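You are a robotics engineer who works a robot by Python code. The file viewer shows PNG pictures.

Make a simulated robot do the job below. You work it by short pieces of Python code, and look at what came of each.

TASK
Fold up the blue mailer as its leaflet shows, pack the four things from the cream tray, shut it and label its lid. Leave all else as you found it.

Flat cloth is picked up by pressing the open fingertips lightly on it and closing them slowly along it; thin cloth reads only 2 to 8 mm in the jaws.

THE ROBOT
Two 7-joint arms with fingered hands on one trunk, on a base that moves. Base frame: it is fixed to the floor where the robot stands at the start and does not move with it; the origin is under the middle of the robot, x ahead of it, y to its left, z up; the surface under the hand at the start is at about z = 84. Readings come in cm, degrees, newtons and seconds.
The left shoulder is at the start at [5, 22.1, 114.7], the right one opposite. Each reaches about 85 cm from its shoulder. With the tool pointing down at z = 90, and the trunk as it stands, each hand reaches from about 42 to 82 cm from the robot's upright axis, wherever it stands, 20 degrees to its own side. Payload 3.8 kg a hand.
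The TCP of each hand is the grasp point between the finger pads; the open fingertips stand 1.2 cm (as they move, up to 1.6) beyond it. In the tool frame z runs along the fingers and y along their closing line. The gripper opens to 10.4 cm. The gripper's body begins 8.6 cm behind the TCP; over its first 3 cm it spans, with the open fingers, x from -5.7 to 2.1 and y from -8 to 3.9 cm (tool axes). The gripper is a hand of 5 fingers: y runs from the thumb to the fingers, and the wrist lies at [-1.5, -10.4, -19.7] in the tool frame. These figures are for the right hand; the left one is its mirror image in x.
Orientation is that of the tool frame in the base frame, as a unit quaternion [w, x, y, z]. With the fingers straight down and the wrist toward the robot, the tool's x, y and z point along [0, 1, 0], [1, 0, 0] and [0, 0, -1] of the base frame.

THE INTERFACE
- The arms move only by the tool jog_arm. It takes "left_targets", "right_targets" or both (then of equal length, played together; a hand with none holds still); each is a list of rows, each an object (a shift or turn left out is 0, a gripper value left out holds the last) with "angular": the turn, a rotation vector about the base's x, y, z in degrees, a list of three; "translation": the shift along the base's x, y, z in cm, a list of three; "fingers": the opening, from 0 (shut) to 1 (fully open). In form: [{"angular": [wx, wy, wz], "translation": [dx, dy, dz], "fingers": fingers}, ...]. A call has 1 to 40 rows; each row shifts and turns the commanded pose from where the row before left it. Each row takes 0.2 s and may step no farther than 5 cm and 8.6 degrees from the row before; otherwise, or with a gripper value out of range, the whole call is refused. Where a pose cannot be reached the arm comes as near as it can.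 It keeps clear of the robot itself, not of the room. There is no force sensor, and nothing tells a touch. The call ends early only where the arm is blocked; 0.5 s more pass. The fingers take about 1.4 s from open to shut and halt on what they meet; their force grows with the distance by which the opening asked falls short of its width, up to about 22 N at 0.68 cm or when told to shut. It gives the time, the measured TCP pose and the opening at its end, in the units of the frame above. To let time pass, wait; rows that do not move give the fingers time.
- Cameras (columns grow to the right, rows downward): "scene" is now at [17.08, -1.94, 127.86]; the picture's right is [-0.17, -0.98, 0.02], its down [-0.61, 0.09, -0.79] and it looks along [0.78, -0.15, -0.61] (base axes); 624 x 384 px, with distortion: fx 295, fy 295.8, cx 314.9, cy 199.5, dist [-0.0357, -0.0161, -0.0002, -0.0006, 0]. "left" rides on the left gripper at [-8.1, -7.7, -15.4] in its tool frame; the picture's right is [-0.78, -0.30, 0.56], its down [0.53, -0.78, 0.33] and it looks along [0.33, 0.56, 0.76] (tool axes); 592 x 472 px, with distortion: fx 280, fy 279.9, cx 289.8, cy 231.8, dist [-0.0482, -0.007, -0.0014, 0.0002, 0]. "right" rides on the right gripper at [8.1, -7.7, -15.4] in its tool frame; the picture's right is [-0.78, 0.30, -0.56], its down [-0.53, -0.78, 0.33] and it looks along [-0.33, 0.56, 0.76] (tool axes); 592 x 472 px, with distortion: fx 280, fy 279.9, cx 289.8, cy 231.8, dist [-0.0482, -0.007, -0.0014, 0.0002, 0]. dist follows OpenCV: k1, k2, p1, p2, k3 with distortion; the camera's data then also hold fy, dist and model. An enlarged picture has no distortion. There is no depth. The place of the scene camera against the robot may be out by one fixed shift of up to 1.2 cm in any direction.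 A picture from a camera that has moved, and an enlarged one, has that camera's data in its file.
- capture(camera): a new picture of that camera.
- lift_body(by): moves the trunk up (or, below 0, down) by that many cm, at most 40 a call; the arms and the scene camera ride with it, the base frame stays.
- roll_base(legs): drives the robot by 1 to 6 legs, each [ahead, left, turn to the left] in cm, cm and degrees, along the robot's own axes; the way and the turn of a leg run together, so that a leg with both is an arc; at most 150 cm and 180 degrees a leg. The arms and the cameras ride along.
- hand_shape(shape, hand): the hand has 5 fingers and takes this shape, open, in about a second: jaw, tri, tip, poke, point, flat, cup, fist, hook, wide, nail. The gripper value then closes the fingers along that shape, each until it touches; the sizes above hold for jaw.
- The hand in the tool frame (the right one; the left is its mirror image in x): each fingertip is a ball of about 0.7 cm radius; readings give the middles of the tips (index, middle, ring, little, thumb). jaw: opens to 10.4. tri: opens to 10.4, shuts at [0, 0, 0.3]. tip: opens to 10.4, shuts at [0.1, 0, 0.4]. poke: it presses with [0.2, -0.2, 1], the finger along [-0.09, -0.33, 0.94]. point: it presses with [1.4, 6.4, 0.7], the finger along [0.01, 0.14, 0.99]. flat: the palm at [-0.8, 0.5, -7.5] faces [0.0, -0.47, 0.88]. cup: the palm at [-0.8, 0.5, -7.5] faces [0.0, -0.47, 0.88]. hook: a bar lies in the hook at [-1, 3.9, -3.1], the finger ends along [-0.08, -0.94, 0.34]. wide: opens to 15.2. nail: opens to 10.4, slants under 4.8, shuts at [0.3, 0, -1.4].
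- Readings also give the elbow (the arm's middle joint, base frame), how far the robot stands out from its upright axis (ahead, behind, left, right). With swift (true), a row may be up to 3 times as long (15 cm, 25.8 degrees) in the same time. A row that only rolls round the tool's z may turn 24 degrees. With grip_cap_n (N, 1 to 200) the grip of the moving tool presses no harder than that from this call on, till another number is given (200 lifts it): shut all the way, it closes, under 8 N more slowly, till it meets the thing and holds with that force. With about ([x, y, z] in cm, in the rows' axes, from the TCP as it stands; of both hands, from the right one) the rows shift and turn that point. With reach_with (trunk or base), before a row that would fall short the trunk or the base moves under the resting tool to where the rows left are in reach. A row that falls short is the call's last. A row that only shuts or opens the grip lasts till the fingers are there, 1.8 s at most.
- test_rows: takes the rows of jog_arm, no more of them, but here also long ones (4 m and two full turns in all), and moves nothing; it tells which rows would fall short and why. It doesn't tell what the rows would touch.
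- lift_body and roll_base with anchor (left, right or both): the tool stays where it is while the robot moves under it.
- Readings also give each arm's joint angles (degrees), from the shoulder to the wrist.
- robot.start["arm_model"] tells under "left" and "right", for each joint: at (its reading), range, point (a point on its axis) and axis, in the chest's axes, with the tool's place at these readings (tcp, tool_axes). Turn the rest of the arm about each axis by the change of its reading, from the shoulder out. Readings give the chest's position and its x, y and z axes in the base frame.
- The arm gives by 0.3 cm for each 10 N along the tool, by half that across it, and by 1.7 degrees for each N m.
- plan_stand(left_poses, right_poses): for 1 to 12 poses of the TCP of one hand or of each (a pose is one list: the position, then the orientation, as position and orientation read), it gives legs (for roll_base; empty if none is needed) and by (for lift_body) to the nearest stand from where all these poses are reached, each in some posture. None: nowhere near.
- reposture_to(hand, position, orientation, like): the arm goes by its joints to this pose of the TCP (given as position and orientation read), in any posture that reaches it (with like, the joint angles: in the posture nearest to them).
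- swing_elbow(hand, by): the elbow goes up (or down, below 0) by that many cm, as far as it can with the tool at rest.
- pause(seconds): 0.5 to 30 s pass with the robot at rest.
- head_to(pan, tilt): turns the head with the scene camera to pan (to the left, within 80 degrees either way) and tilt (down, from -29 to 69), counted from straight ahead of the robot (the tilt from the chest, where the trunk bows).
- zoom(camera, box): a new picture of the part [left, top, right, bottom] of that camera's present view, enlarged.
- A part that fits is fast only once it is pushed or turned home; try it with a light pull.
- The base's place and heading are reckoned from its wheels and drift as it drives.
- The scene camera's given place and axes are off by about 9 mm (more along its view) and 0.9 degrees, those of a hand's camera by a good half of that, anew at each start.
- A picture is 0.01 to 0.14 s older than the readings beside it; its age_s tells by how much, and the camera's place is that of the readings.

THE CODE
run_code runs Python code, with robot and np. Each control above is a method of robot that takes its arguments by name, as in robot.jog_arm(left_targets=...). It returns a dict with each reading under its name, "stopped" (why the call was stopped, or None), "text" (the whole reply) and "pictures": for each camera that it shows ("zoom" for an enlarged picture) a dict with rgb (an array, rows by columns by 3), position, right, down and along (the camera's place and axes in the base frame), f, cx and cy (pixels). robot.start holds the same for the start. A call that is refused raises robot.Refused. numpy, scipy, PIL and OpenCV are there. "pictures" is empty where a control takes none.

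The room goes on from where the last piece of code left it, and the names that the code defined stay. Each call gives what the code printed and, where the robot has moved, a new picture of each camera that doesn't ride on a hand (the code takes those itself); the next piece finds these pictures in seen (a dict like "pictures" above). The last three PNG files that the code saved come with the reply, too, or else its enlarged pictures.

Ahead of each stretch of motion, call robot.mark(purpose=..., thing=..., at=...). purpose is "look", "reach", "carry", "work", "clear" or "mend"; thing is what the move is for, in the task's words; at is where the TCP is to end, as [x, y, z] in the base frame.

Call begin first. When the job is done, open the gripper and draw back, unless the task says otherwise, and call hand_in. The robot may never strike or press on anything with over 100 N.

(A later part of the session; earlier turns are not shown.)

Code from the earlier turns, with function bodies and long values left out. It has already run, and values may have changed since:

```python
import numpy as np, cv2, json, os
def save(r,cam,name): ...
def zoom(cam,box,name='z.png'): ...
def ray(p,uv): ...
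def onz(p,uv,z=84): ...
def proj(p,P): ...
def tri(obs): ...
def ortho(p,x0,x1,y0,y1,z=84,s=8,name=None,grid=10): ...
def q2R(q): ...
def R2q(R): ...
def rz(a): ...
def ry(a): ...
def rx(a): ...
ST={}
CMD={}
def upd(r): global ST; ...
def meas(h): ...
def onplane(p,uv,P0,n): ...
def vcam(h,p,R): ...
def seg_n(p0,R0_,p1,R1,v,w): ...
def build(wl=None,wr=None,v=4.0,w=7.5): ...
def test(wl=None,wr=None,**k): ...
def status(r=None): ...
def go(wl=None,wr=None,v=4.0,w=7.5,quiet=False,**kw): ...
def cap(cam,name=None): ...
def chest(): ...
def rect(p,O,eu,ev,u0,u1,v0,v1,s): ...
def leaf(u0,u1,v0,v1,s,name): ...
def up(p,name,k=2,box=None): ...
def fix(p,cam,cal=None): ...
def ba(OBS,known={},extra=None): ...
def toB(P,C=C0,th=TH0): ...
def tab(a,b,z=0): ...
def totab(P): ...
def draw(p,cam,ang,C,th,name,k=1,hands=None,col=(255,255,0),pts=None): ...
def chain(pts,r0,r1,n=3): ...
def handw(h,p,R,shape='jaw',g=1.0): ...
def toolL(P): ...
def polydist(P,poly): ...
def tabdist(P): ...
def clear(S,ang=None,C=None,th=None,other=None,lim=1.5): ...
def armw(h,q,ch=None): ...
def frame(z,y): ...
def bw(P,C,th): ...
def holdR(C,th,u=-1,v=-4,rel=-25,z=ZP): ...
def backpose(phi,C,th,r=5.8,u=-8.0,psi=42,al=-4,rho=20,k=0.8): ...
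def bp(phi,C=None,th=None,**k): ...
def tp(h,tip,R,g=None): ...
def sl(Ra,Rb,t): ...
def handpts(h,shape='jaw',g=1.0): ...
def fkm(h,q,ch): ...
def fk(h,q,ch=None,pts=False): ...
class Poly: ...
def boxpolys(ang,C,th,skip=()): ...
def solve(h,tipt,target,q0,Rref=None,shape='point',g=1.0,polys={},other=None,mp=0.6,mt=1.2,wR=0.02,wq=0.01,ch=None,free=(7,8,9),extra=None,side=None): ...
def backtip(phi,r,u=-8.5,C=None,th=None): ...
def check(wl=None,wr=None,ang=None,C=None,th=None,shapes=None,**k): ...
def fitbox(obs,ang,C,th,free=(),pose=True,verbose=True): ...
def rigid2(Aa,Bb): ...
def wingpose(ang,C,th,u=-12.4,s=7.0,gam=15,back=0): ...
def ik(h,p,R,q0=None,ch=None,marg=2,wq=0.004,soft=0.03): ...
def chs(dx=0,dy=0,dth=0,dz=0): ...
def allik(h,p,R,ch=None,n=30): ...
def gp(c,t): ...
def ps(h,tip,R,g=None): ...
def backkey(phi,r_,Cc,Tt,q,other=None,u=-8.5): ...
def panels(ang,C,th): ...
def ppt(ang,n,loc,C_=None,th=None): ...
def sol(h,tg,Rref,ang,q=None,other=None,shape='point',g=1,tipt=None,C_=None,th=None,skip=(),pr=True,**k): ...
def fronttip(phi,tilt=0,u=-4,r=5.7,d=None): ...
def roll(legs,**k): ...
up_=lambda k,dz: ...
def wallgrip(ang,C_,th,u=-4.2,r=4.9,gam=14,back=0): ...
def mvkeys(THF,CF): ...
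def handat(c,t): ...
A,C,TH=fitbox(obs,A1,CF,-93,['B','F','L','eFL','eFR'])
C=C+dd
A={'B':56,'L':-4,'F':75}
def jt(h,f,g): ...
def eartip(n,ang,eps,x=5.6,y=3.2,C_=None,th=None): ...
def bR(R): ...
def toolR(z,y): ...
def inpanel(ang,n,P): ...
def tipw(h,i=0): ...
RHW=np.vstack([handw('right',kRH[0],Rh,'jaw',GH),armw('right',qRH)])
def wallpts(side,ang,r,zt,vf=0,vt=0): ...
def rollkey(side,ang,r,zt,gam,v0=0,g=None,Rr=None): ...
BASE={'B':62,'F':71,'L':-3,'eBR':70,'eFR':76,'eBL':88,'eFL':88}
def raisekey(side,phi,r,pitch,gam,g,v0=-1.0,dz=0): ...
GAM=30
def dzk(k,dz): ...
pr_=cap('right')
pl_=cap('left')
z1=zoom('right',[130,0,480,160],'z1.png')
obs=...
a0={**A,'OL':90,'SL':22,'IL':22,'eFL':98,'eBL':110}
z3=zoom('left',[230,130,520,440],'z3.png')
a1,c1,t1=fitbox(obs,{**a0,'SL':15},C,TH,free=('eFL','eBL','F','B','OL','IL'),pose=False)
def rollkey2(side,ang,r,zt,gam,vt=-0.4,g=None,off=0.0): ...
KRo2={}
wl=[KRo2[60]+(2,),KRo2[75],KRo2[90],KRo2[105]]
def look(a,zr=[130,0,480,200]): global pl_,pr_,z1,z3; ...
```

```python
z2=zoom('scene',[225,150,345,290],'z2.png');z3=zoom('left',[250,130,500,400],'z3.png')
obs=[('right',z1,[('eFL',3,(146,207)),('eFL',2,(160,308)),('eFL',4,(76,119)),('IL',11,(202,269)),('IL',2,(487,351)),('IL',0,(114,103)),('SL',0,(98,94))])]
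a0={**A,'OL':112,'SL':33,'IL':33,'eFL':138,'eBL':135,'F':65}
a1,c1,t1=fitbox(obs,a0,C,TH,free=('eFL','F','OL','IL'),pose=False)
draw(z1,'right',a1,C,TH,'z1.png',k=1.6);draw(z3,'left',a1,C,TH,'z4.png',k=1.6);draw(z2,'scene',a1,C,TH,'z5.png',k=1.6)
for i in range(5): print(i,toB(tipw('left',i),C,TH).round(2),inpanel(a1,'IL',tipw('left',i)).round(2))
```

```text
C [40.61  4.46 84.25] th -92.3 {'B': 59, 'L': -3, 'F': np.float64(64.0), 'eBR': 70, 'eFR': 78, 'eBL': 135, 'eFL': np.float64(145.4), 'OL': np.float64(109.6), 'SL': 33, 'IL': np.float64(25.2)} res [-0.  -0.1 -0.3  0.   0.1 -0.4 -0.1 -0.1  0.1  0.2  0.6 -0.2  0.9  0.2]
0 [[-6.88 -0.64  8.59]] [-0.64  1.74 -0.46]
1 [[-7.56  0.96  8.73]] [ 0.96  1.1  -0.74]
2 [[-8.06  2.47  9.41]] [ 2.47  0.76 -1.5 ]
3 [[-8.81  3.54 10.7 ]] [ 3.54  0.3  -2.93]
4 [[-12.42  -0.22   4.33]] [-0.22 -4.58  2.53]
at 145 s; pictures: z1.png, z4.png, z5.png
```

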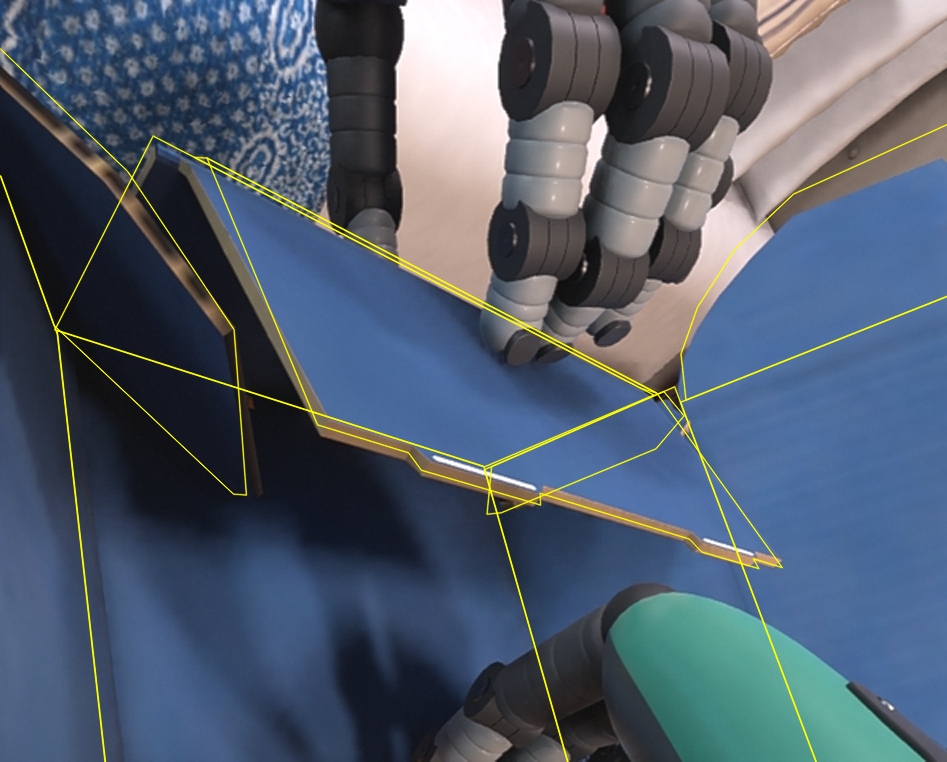

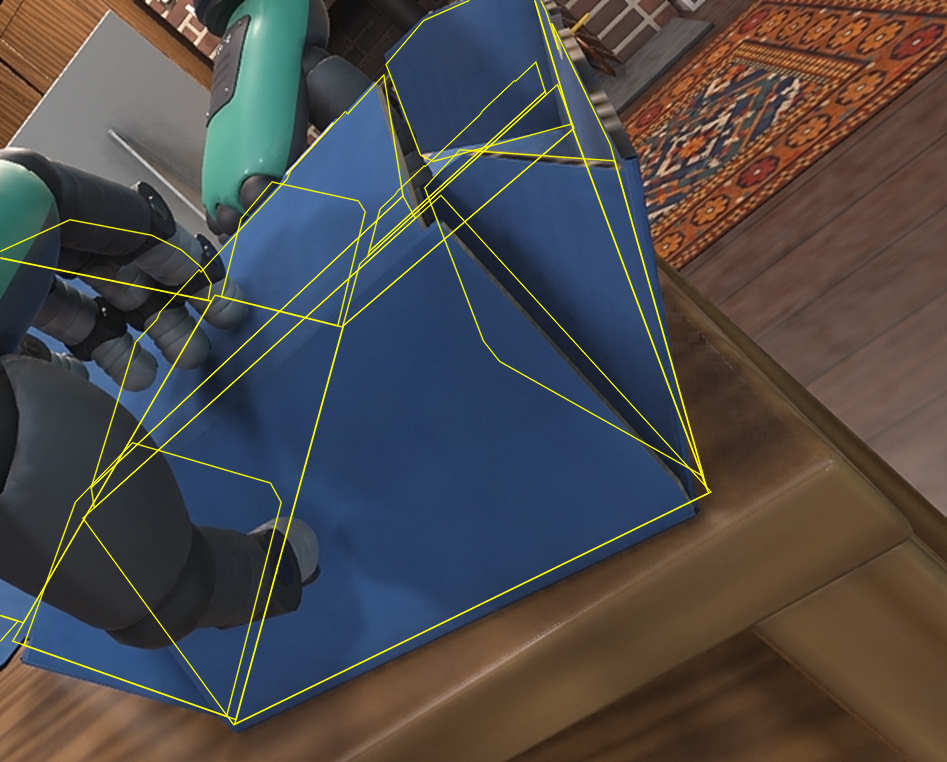

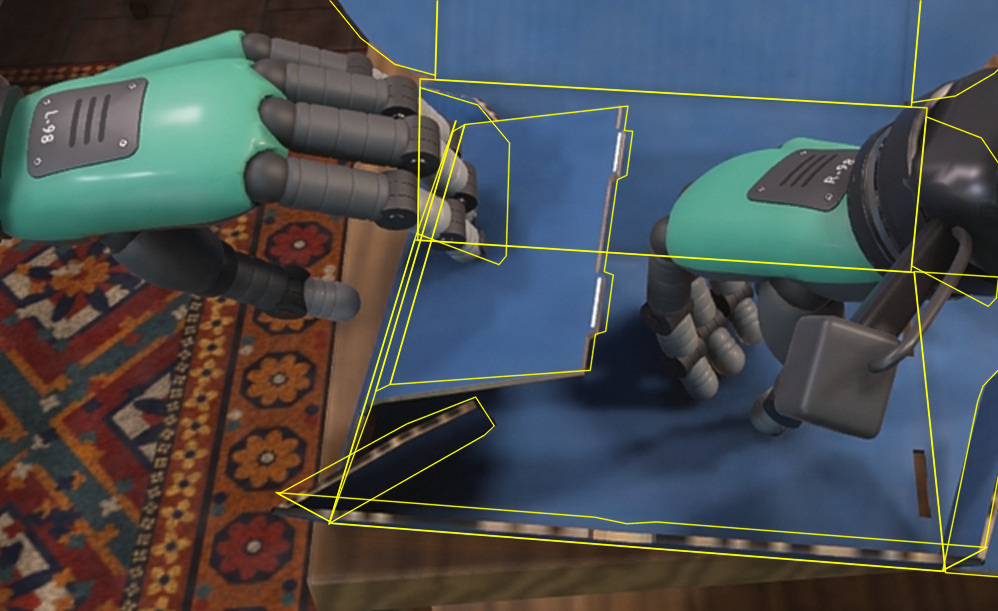

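```python
z2=zoom('scene',[350,190,470,300],'z2.png')
a1={**A,'OL':112,'SL':30,'IL':30,'eFL':146,'eBL':135,'F':61,'B':57}
draw(z2,'scene',a1,C,TH,'z5.png',k=1.6)
draw(pr_,'right',a1,C,TH,'r.png',k=1.5)
```

```text
at 145 s; pictures: z2.png, z5.png, r.png
```

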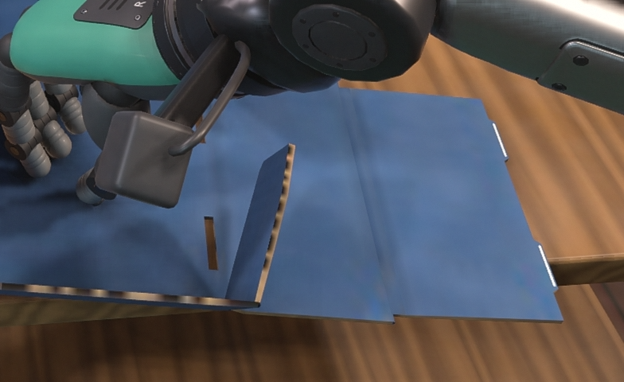

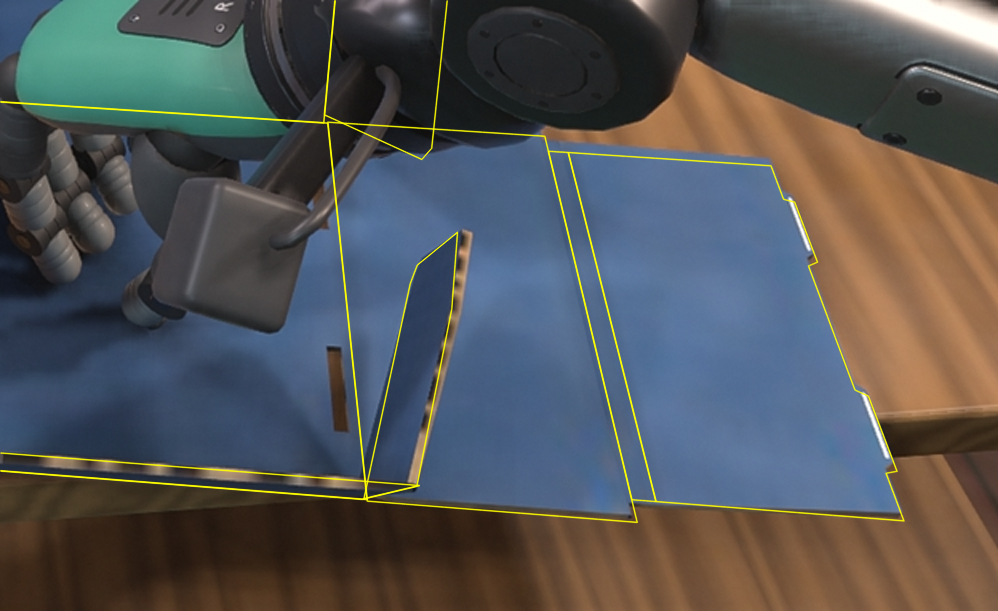

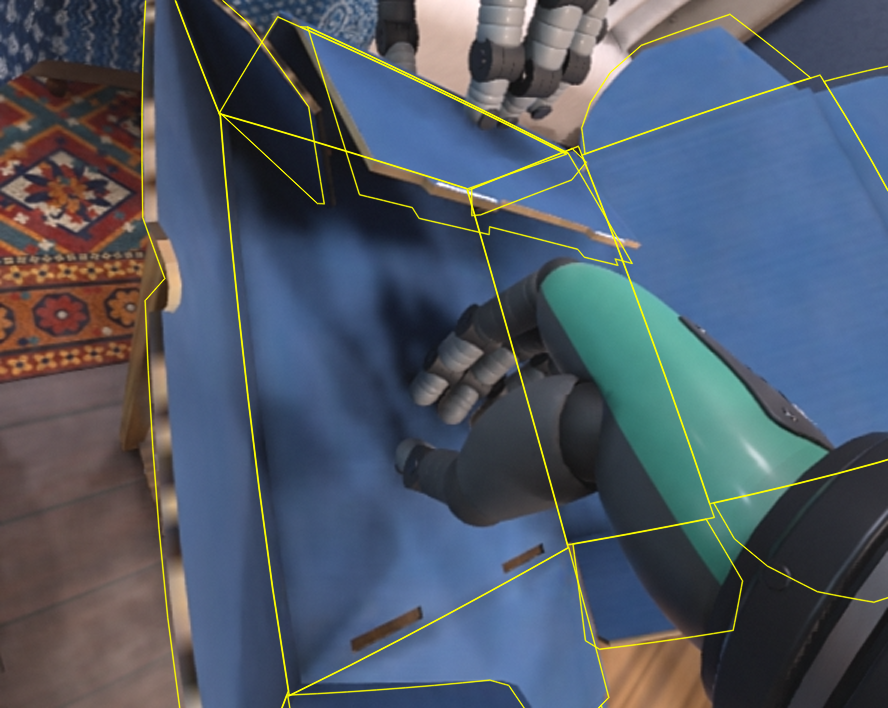

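```python
A.update({'F':62,'B':57,'eFR':78,'OL':111,'SL':30,'IL':28,'eFL':146,'eBL':135})
def eargrip(n,ang,x=4.3,y=4.3,lam=0,back=0,g=0.35,inside='fingers',side=0):
    """pinch on an ear from above; lam>0 leans the finger direction toward +v"""
    s={'eFL':1,'eFR':-1,'eBL':-1,'eBR':1}[n];R,t=panels(ang,C,TH)[1][n]
    up=R.apply([-s,0,0]);out=R.apply([0,1,0]);nin=R.apply([0,0,1]);fw=out if n[1]=='F' else -out
    z=-up*np.cos(np.radians(lam))+fw*np.sin(np.radians(lam))
    Rt=frame(z,nin if inside=='fingers' else -nin);P=t+R.apply([-s*y,x,-0.125+side])
    return (P-back*z,Rt,g)
LHW=np.vstack([handw('left',*meas('left'),'jaw',0.49),armw('left',np.array(ST['left_joint angles']))])
kP=eargrip('eFR',A,lam=0,g=0.3);kP0=eargrip('eFR',A,lam=0,back=4.6,g=0.33)
R0=CMD['right'][1]
wr=[(CMD['right'][0]+[0,0,2.5],R0,None,2),(bw([6.0,-2.5,8.0],C,TH),sl(R0,kP[1],0.3),0.2),(bw([9.8,-6.0,11.0],C,TH),sl(R0,kP[1],0.75),0.3),kP0,kP]
check(None,wr,A,C,TH,lim=1.3)
print(toB(kP[0],C,TH),toB(kP0[0],C,TH))
KP={}
for Fw,e in[(62,78),(70,80),(78,83),(85,86),(92,88)]:
    a={**A,'F':Fw,'eFR':e,'OL':88,'SL':10,'IL':10,'eFL':88,'eBL':88};k=KP[Fw]=eargrip('eFR',a,g=0.0)
    q,e1,e2=ik('right',k[0],k[1]);W=np.vstack([handw('right',k[0],k[1],'jaw',0.03),armw('right',q)]);print(Fw,toB(k[0],C,TH).round(1),q.round(0),round(e1,2),clear(W,a,C,TH,LHW,lim=2))
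test(None,wr+[KP[f] for f in (70,78,85,92)])
```

```text
0 right [39.5  0.8 85.8]  table:0.8(idx9) bot:0.5(idx9)
1 right [39.5  0.8 87. ]  IL:1.2(idx1)
7 right [33.  -6.4 94.7]  eFR:1.1(thumb9)
10 right [34.  -7.8 90. ] [ 67.  70. -73. 134.  57. -41. -15.] 
[[12.52 -6.13  5.76]] [[12.52 -8.29  9.82]]
62 [[12.5 -6.1  5.8]] [ 69.  71. -75. 134.  57. -40. -14.] 0.0 eFR:0.0(idx9)
70 [[12.4 -5.3  5.5]] [ 69.  66. -71. 127.  73. -47. -24.] 0.0 eFR:0.0(idx9)
78 [[12.1 -4.5  5.1]] [ 67.  60. -66. 119.  84. -55. -32.] 0.0 eFR:0.0(mid9)
85 [[11.9 -3.9  4.7]] [ 66.  54. -62. 110.  91. -63. -38.] 0.0 eFR:0.0(idx9)
92 [[11.8 -3.4  4.1]] [ 65.  49. -60. 102.  95. -71. -41.] 0.0 eFR:0.0(idx9)
18 rows: every row is in reach
right fingertips at the last pose, as now bent (base frame): [[36.3, -5.7, 88.1], [38.0, -5.8, 88.1], [39.7, -5.9, 88.4], [41.2, -5.8, 89.6], [36.7, -8.8, 88.2]]
at 145 s; pictures: scene
```

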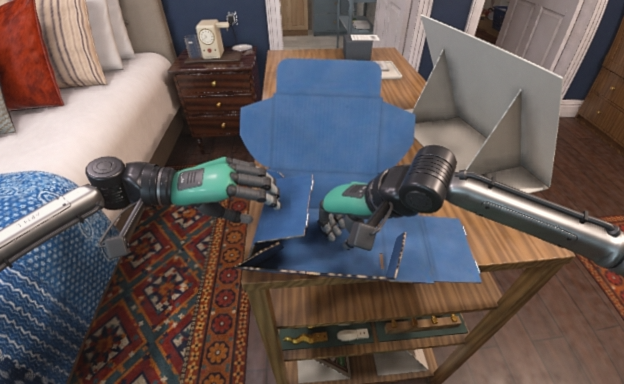

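```python
wr[0]=(CMD['right'][0]+[0,-0.6,2.5],R0,None,2);wr[1]=(bw([6.8,-2.5,8.0],C,TH),sl(R0,kP[1],0.3),0.2);wr[2]=(bw([10.3,-6.3,11.2],C,TH),sl(R0,kP[1],0.75),0.3)
robot.mark(purpose='mend',thing='front right ear of the blue mailer (to hold the front wall upright)',at=[float(x) for x in kP[0]])
go(None,wr+[(None,None,0.0)])
print(ST['right_fingertips'])
ps_=cap('scene');pr_=cap('right');pl_=cap('left')
draw(pr_,'right',A,C,TH,'r.png',k=1.5);z2=zoom('scene',[210,150,470,310],'z2.png');draw(z2,'scene',A,C,TH,'z2.png',k=1.5)
```

```text
left [40.81 14.55 90.89] err [ 0.26 -0.13  0.16] rot err [-0.1 -0.4  0.1] w 5.05 J [47.4, 57.9, -50.6, 95.1, -37.2, 50.2, 82.2] elb [7.58, 48.68, 102.49]
right [34.08 -7.88 90.12] err [ 0.1  -0.08  0.11] rot err [-0.   0.1 -0.1] w 0.0 J [66.0, 70.3, -71.9, 134.3, 57.2, -41.0, -14.7] elb [6.15, -45.76, 109.02]
t 150.8 chest [-8.86, 3.15, 115.34] base [-10.08, 3.19, 0.2] stopped None
[[0.56, 0.52, 0.4], [-1.06, 0.43, 0.31], [-2.67, 0.2, 0.09], [-4.25, 0.18, -1.32], [0.02, -0.69, 0.31]]
at 151 s; pictures: scene, r.png, z2.png
```

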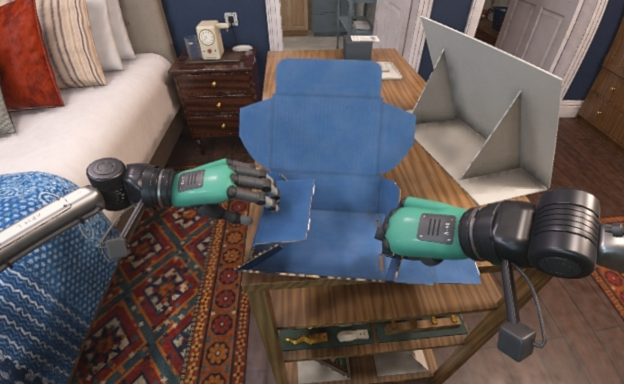

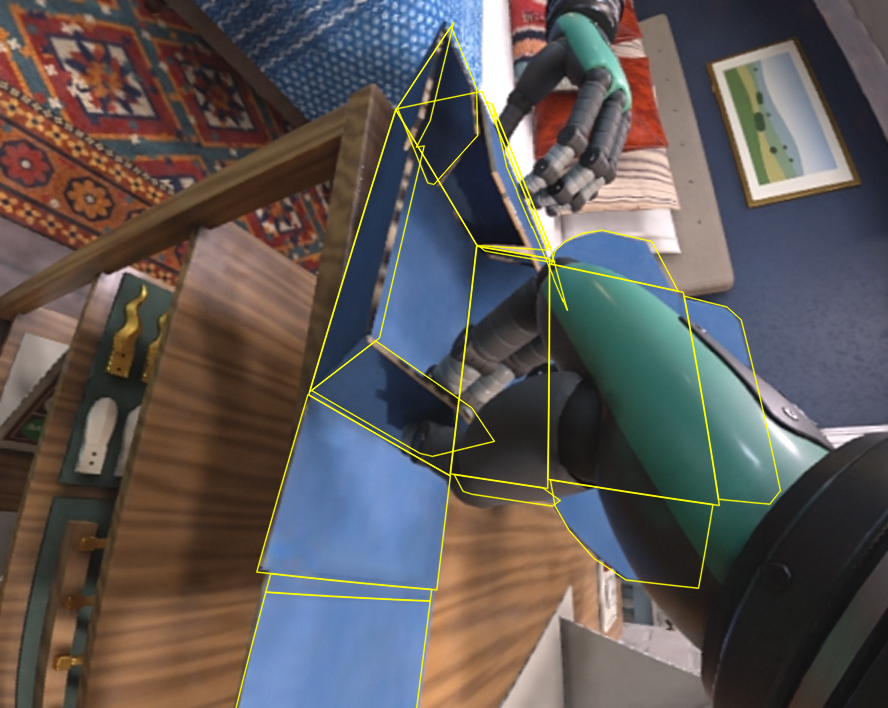

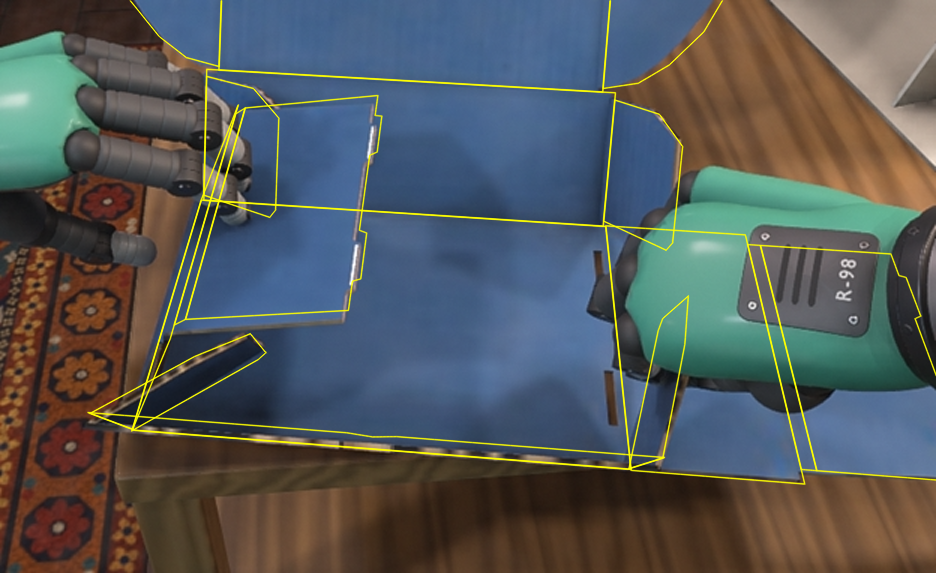

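```python
def KL(beta,r,zt=4.0,O=90,off=0,side='L',gam=None):
    a={'O'+side:O,'S'+side:beta/2,'I'+side:beta/2};return rollkey2(side,a,r,zt,GAM*(1-0.8*beta/180) if gam is None else gam,off=off)
def KPf(Fw,dz=0):
    k=eargrip('eFR',{**A,'F':Fw,'eFR':78+(Fw-62)/3},g=0.0);return (k[0]+[0,0,dz],k[1],0.0)
wl=[KL(80,4.0,4.2),KL(58,4.4,4.1),KL(38,4.9,4.0,89),KL(22,5.2,4.0,88),None,None,None]
wr=[KPf(62),KPf(64),KPf(69),KPf(76),KPf(84),KPf(91),KPf(92.5,-0.5)+(2,)]
for k in wl[:4]: print(toB(k[0]+k[1].apply(jt('left','i',k[2])),C,TH).round(1),round(k[2],2))
robot.mark(purpose='mend',thing='front wall of the blue mailer (upright, as a stop for the left end wall)',at=[float(x) for x in wr[-1][0]])
go(wl,wr,v=1.5,w=5)
print(ST['right_fingertips'])
a={**A,'F':91,'eFR':88,'OL':88,'SL':11,'IL':11,'eFL':88,'eBL':88}
ps_=cap('scene');pr_=cap('right');pl_=cap('left')
draw(pr_,'right',a,C,TH,'r.png',k=1.5);draw(pl_,'left',a,C,TH,'l.png',k=1.5);z2=zoom('scene',[210,150,470,310],'z2.png');draw(z2,'scene',a,C,TH,'z2.png',k=1.5)
```

```text
[[-7.5 -0.9  9.9]] 0.6
[[-8.2 -0.9 11.5]] 0.69
[[-9.5 -0.9 12.9]] 0.77
[[-11.   -0.9  13.6]] 0.81
left [40.8  16.74 92.96] err [ 0.21  0.01 -0.14] rot err [ 0.2 -0.2  0.6] w 8.43 J [21.4, 42.8, -29.1, 84.4, -4.0, 62.9, 53.3] elb [2.92, 44.02, 93.54]
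right [37.04 -7.16 88.25] err [ 0.22 -0.    0.39] rot err [-0.   0.  -0.1] w 0.0 J [73.0, 50.6, -70.1, 101.0, 100.8, -66.1, -42.6] elb [14.48, -39.87, 107.23]
t 154.8 chest [-8.83, 3.18, 115.34] base [-10.07, 3.19, 0.2] stopped None
[[0.59, 0.52, 0.48], [-1.09, 0.55, 0.32], [-2.74, 0.36, -0.03], [-4.25, 0.18, -1.32], [0.02, -0.72, 0.29]]
at 155 s; pictures: scene, r.png, l.png, z2.png
```

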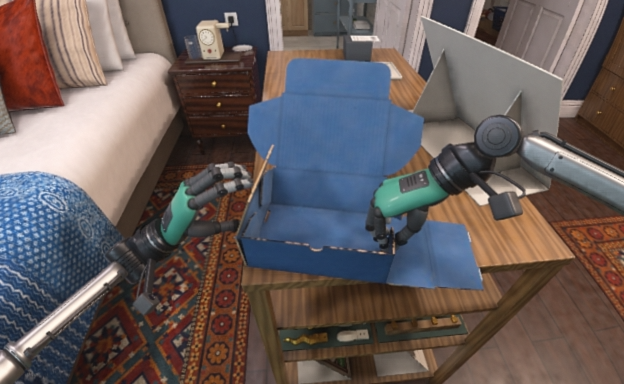

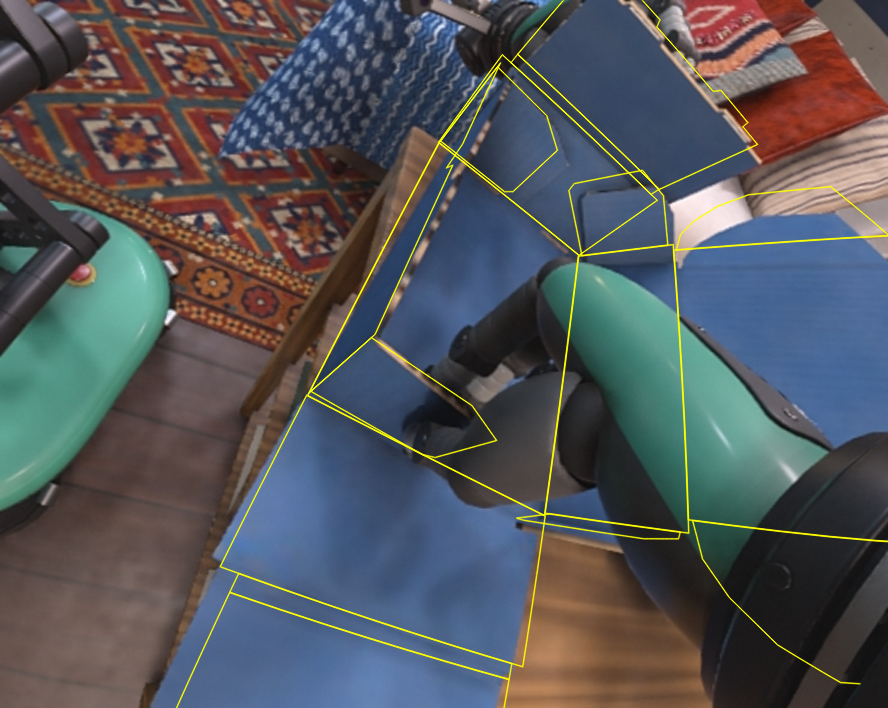

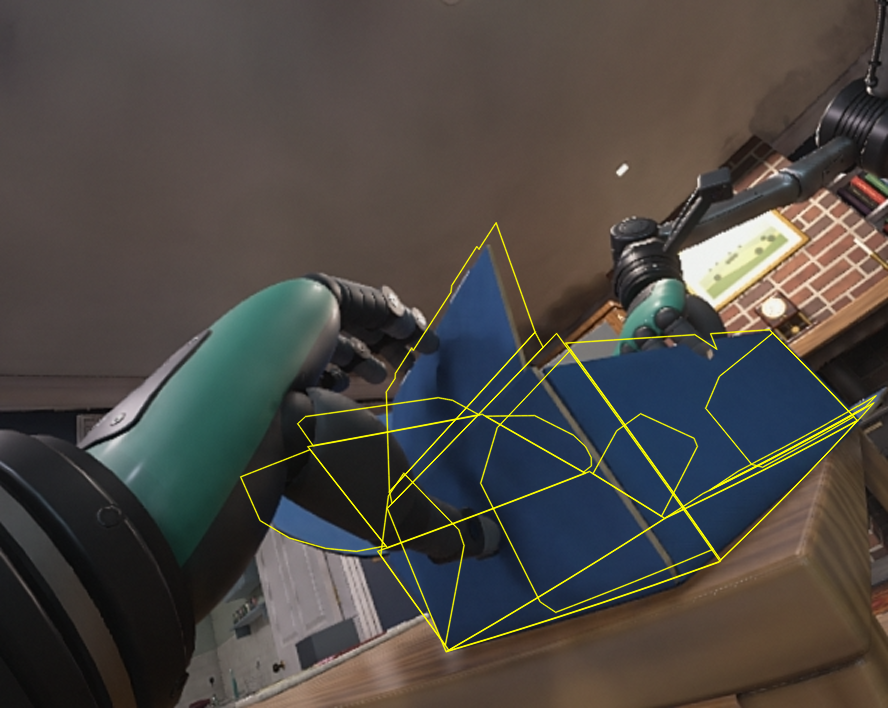

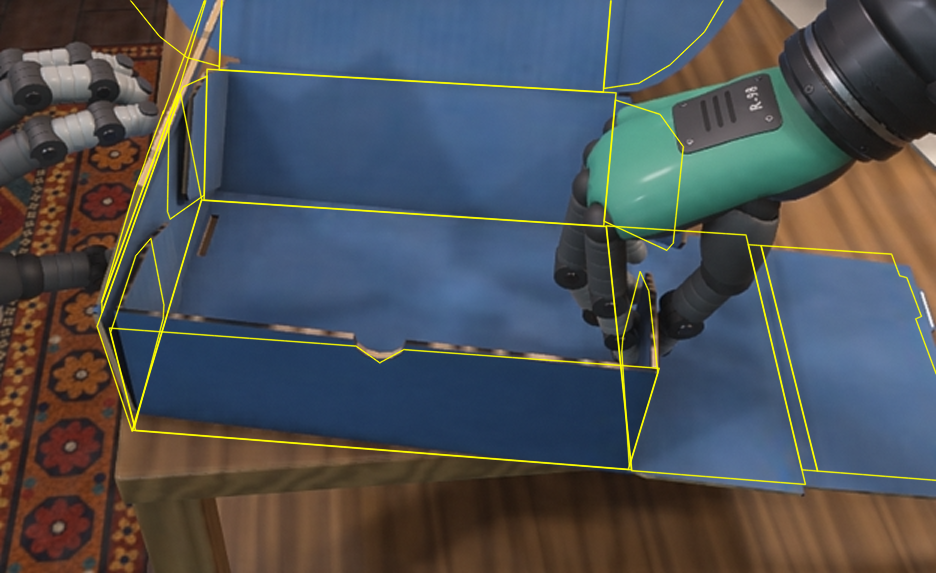

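```python
k=1.5
obs=[('scene',z2,[(n,i,(u/k,v/k)) for n,i,(u,v) in [('F',6,(657,367)),('F',2,(118,309)),('bot',0,(141,410)),('bot',1,(631,469)),('bot',3,(219,193)),('OR',2,(803,490)),('B',3,(226,65))]])]
a2,c2,t2=fitbox(obs,a,C,TH,free=('F','B'))
z1=zoom('right',[250,0,550,240],'z1.png')
a2.update({'OL':87,'SL':12,'IL':12,'eBL':90,'eFL':88})
draw(z2,'scene',a2,c2,t2,'z2.png',k=1.5);draw(z1,'right',a2,c2,t2,'z1.png',k=1.5);draw(pl_,'left',a2,c2,t2,'l.png',k=1.5)
```

```text
C [41.1   4.03 84.25] th -94.9 {'B': np.float64(61.0), 'L': -3, 'F': np.float64(91.2), 'eBR': 70, 'eFR': 88, 'eBL': 88, 'eFL': 88, 'OL': 88, 'SL': 11, 'IL': 11} res [ 0.1  0.  -0.  -0.  -0.1  0.1  0.   0.  -0.1 -0.3  0.2  0.1 -0.1 -0.3]
at 155 s; pictures: z2.png, z1.png, l.png
```

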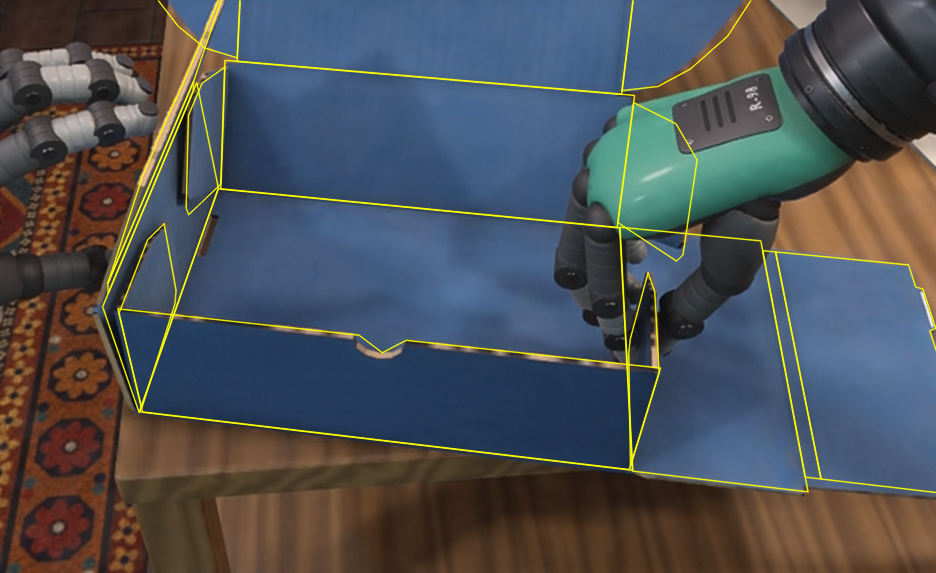

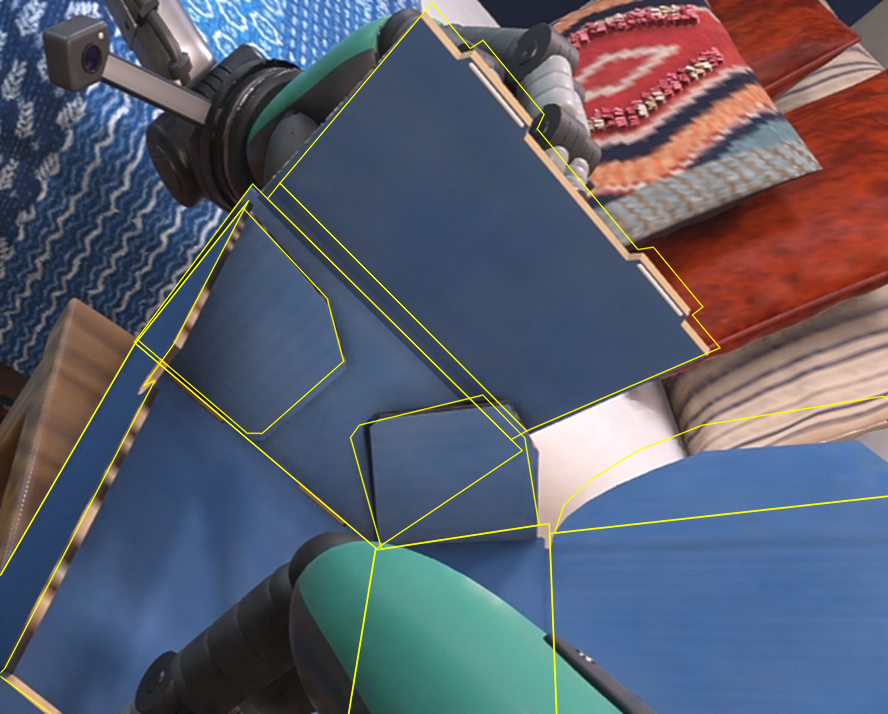

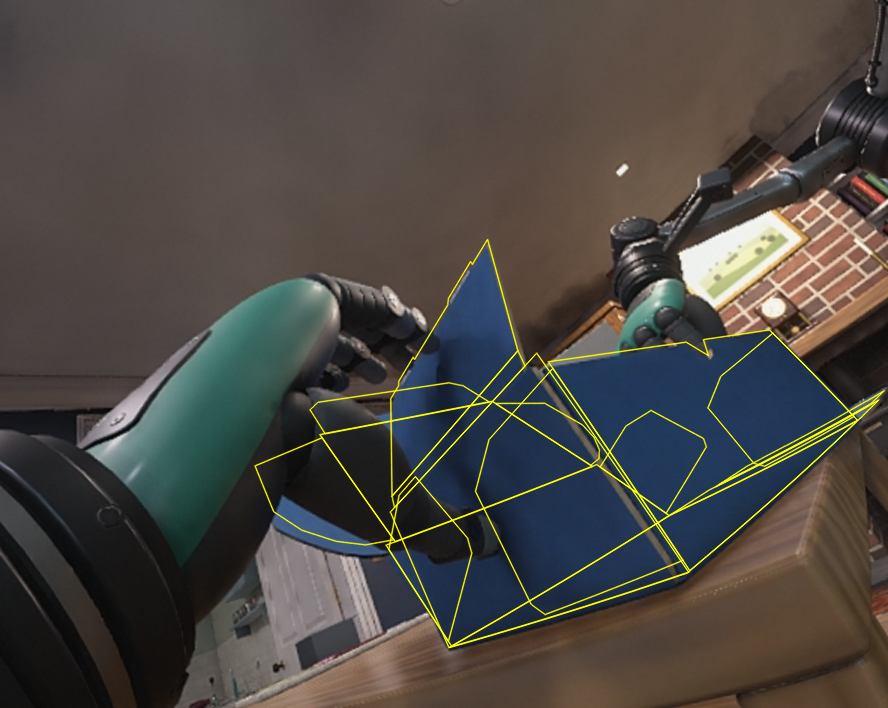

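```python
C,TH=c2,t2;A=dict(a2);A.update({'eBL':94,'B':59})
print('idx',inpanel(A,'IL',tipw('left',0)).round(2),'thumb',inpanel(A,'OL',tipw('left',4)).round(2))
def KL(beta,r,zt=4.0,O=90,off=0,side='L',gam=None,vt=-1.0):
    a={'O'+side:O,'S'+side:beta/2,'I'+side:beta/2};return rollkey2(side,a,r,zt,GAM*(1-0.8*beta/180) if gam is None else gam,vt=vt,off=off)
wl=[KL(30,5.3,4.0,88),KL(45,5.3,4.0,89),KL(60,5.3,4.0,89),KL(75,5.2,4.0),KL(88,5.1,4.0)]
wr=[(CMD['right'][0]+[0,0,-0.3],None,None),None,None,None,None]
robot.mark(purpose='work',thing='left inner wall of the blue mailer',at=[float(x) for x in wl[-1][0]])
go(wl,wr,v=1.0,w=5)
def look(a,zr=[250,0,550,240],zs=[210,150,470,310]):
    global pr_,pl_,z1,z2
    pr_=cap('right');pl_=cap('left')
    z1=zoom('right',zr,'z1.png');z2=zoom('scene',zs,'z2.png')
    draw(pl_,'left',a,C,TH,'l.png',k=1.5,pts=[tipw('left',0),tipw('left',4)]);draw(z1,'right',a,C,TH,'z1.png',k=1.5);draw(z2,'scene',a,C,TH,'z2.png',k=1.5)
print('idx',toB(tipw('left',0),C,TH).round(2),'thumb',toB(tipw('left',4),C,TH).round(2),ST['left_fingertips'],CMD['left'][2])
look({**A,'OL':90,'SL':43,'IL':43})
```

```text
idx [-1.63  4.91 -1.15] thumb [-1.27  3.9  -1.22]
left [41.15 13.85 91.39] err [0.3  0.12 0.15] rot err [-0.4 -0.6  0.2] w 6.95 J [47.1, 55.9, -49.9, 93.3, -34.5, 51.5, 78.5] elb [8.27, 47.86, 101.95]
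right [36.95 -7.23 88.26] err [ 0.13 -0.07  0.7 ] rot err [-0.  -0.1  0. ] w 0.0 J [72.8, 50.6, -70.1, 100.9, 100.7, -65.9, -42.8] elb [14.39, -40.13, 106.86]
t 157.3 chest [-8.99, 2.99, 115.35] base [-10.08, 3.19, 0.2] stopped None
idx [[-6.06 -1.17  9.77]] thumb [[-12.55  -0.59   4.17]] [[-0.53, 4.53, 0.43], [1.06, 4.15, 0.44], [2.8, 3.83, -0.04], [4.33, 3.96, -1.24], [0.07, -4.04, 0.37]] 0.666388526265396
at 157 s; pictures: scene, l.png, z1.png, z2.png
```

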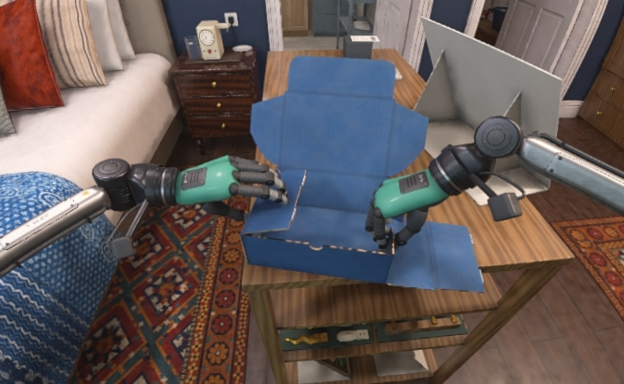

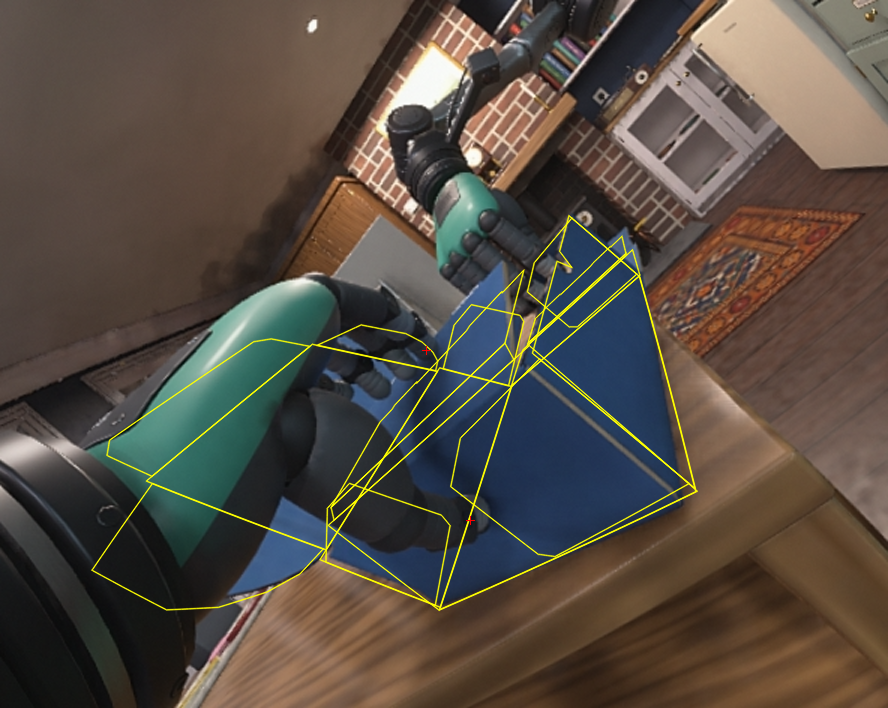

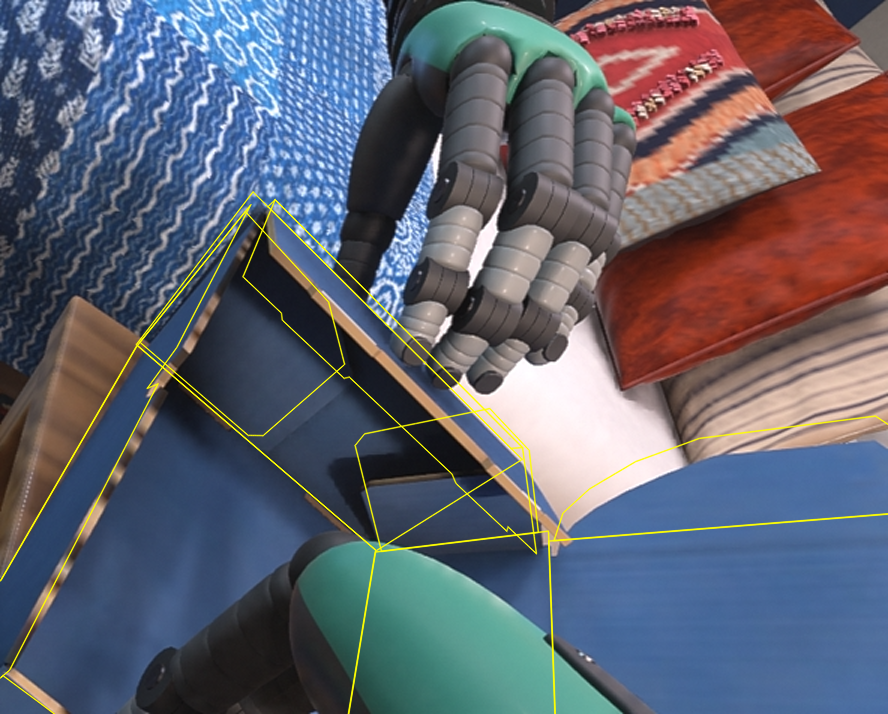

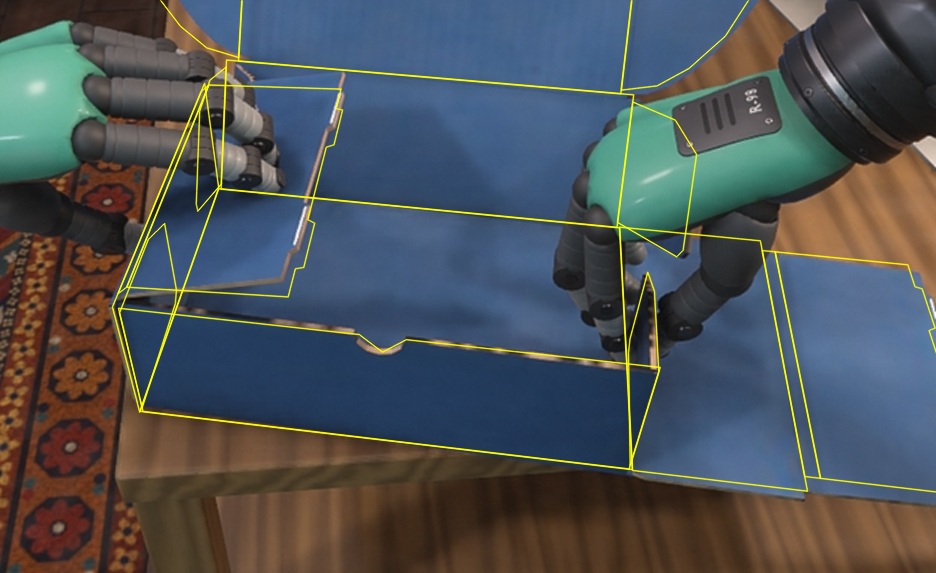

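```python
wl=[KL(98,5.0,4.0),KL(108,5.0,3.9),KL(118,4.9,3.8)]
robot.mark(purpose='work',thing='left inner wall of the blue mailer',at=[float(x) for x in wl[-1][0]])
go(wl,None,v=1.0,w=5)
print('idx',toB(tipw('left',0),C,TH).round(2),'thumb',toB(tipw('left',4),C,TH).round(2),ST['left_fingertips'],CMD['left'][2])
look({**A,'OL':90,'SL':54,'IL':54,'eBL':110})
```

```text
left [41.08 13.92 91.77] err [0.21 0.2  1.94] rot err [-3.1 -0.8  0.2] w 5.89 J [58.4, 56.6, -57.6, 94.8, -47.4, 52.9, 92.4] elb [10.19, 48.13, 104.37]
right [36.92 -7.13 88.13] err [0.1  0.03 0.57] rot err [-0.  -0.3 -0.1] w 0.0 J [72.7, 50.6, -70.2, 100.8, 100.6, -65.9, -43.0] elb [14.39, -40.13, 106.86]
t 158.8 chest [-9.26, 3.12, 115.3] base [-10.08, 3.19, 0.2] stopped None
idx [[-5.6  -1.14  9.56]] thumb [[-12.3   -0.75   5.87]] [[-0.34, 4.71, 0.29], [1.24, 4.32, 0.27], [2.83, 3.46, -0.07], [4.35, 3.61, -1.14], [0.04, -2.95, 0.22]] 0.5193385953748352
at 159 s; pictures: scene, l.png, z1.png, z2.png
```

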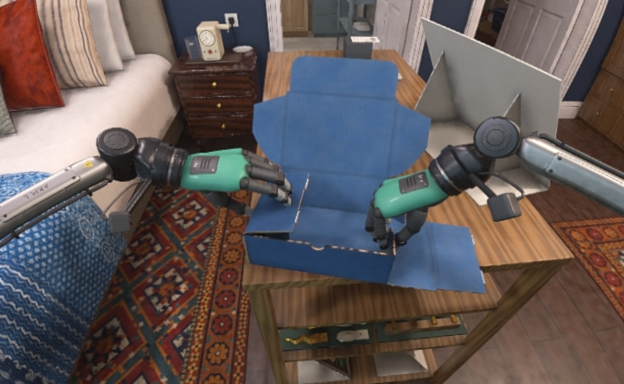

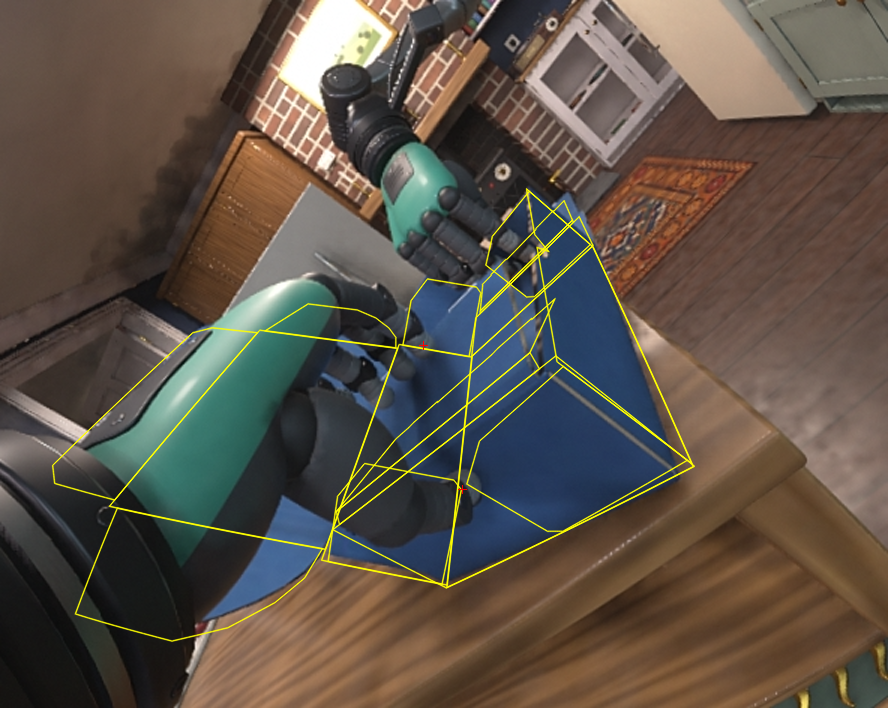

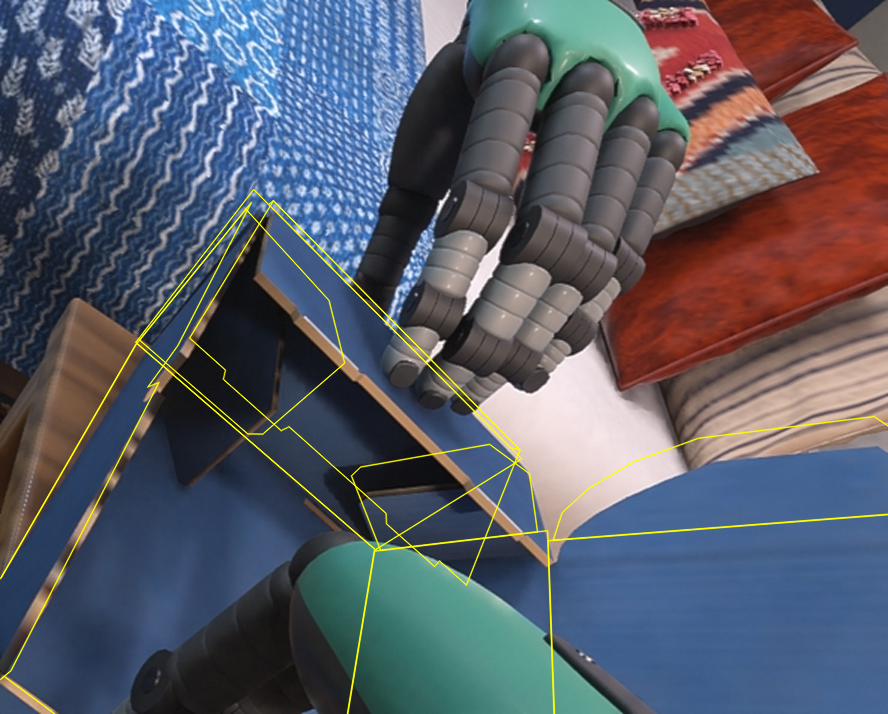

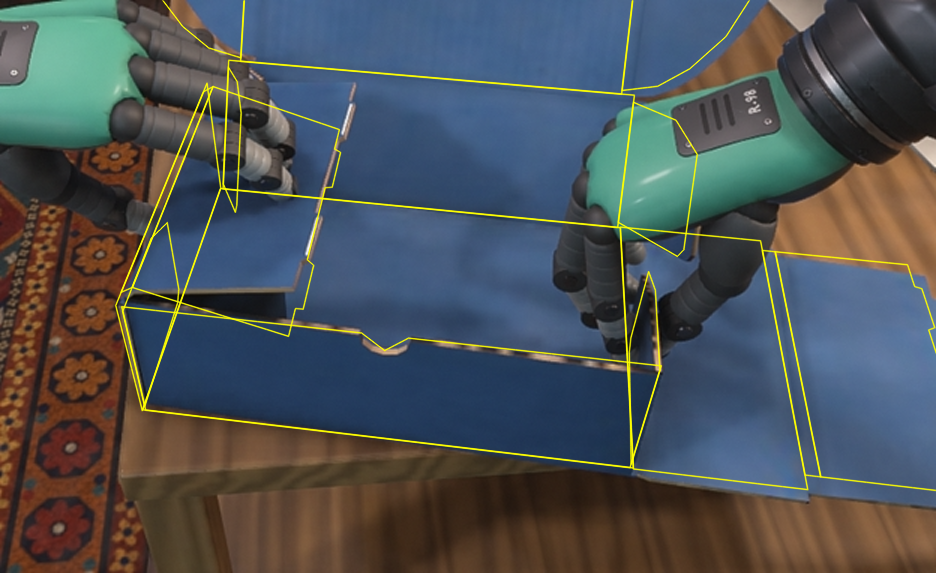

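```python
wl=[KL(100,5.0,4.0),KL(80,5.2,4.1),KL(60,5.3,4.1,88),KL(42,5.4,4.1,85)]
robot.mark(purpose='mend',thing='left inner wall of the blue mailer (ease off the back ear)',at=[float(x) for x in wl[-1][0]])
go(wl,None,v=2.0,w=7)
print('idx',toB(tipw('left',0),C,TH).round(2),'thumb',toB(tipw('left',4),C,TH).round(2),ST['left_fingertips'],CMD['left'][2])
look({**A,'OL':85,'SL':21,'IL':21,'eBL':95})
```

```text
left [41.04 15.56 93.08] err [ 0.04 -0.23  0.08] rot err [ 0.4 -0.2  0.2] w 8.33 J [29.0, 46.9, -35.2, 84.4, -9.9, 61.9, 58.7] elb [4.88, 45.05, 95.89]
right [37.11 -7.12 88.12] err [0.29 0.04 0.56] rot err [-0.   0.  -0.2] w 0.0 J [72.8, 50.6, -70.1, 100.9, 100.7, -65.9, -42.7] elb [14.39, -40.13, 106.86]
t 161.8 chest [-8.76, 3.07, 115.32] base [-10.08, 3.19, 0.2] stopped None
idx [[-9.36 -1.38 13.32]] thumb [[-12.79  -0.83   3.96]] [[-0.57, 4.92, 0.46], [1.11, 4.88, 0.35], [2.81, 5.03, 0.12], [4.18, 4.81, -1.46], [0.09, -5.04, 0.3]] 0.8046389604156898
at 162 s; pictures: scene, l.png, z1.png, z2.png
```

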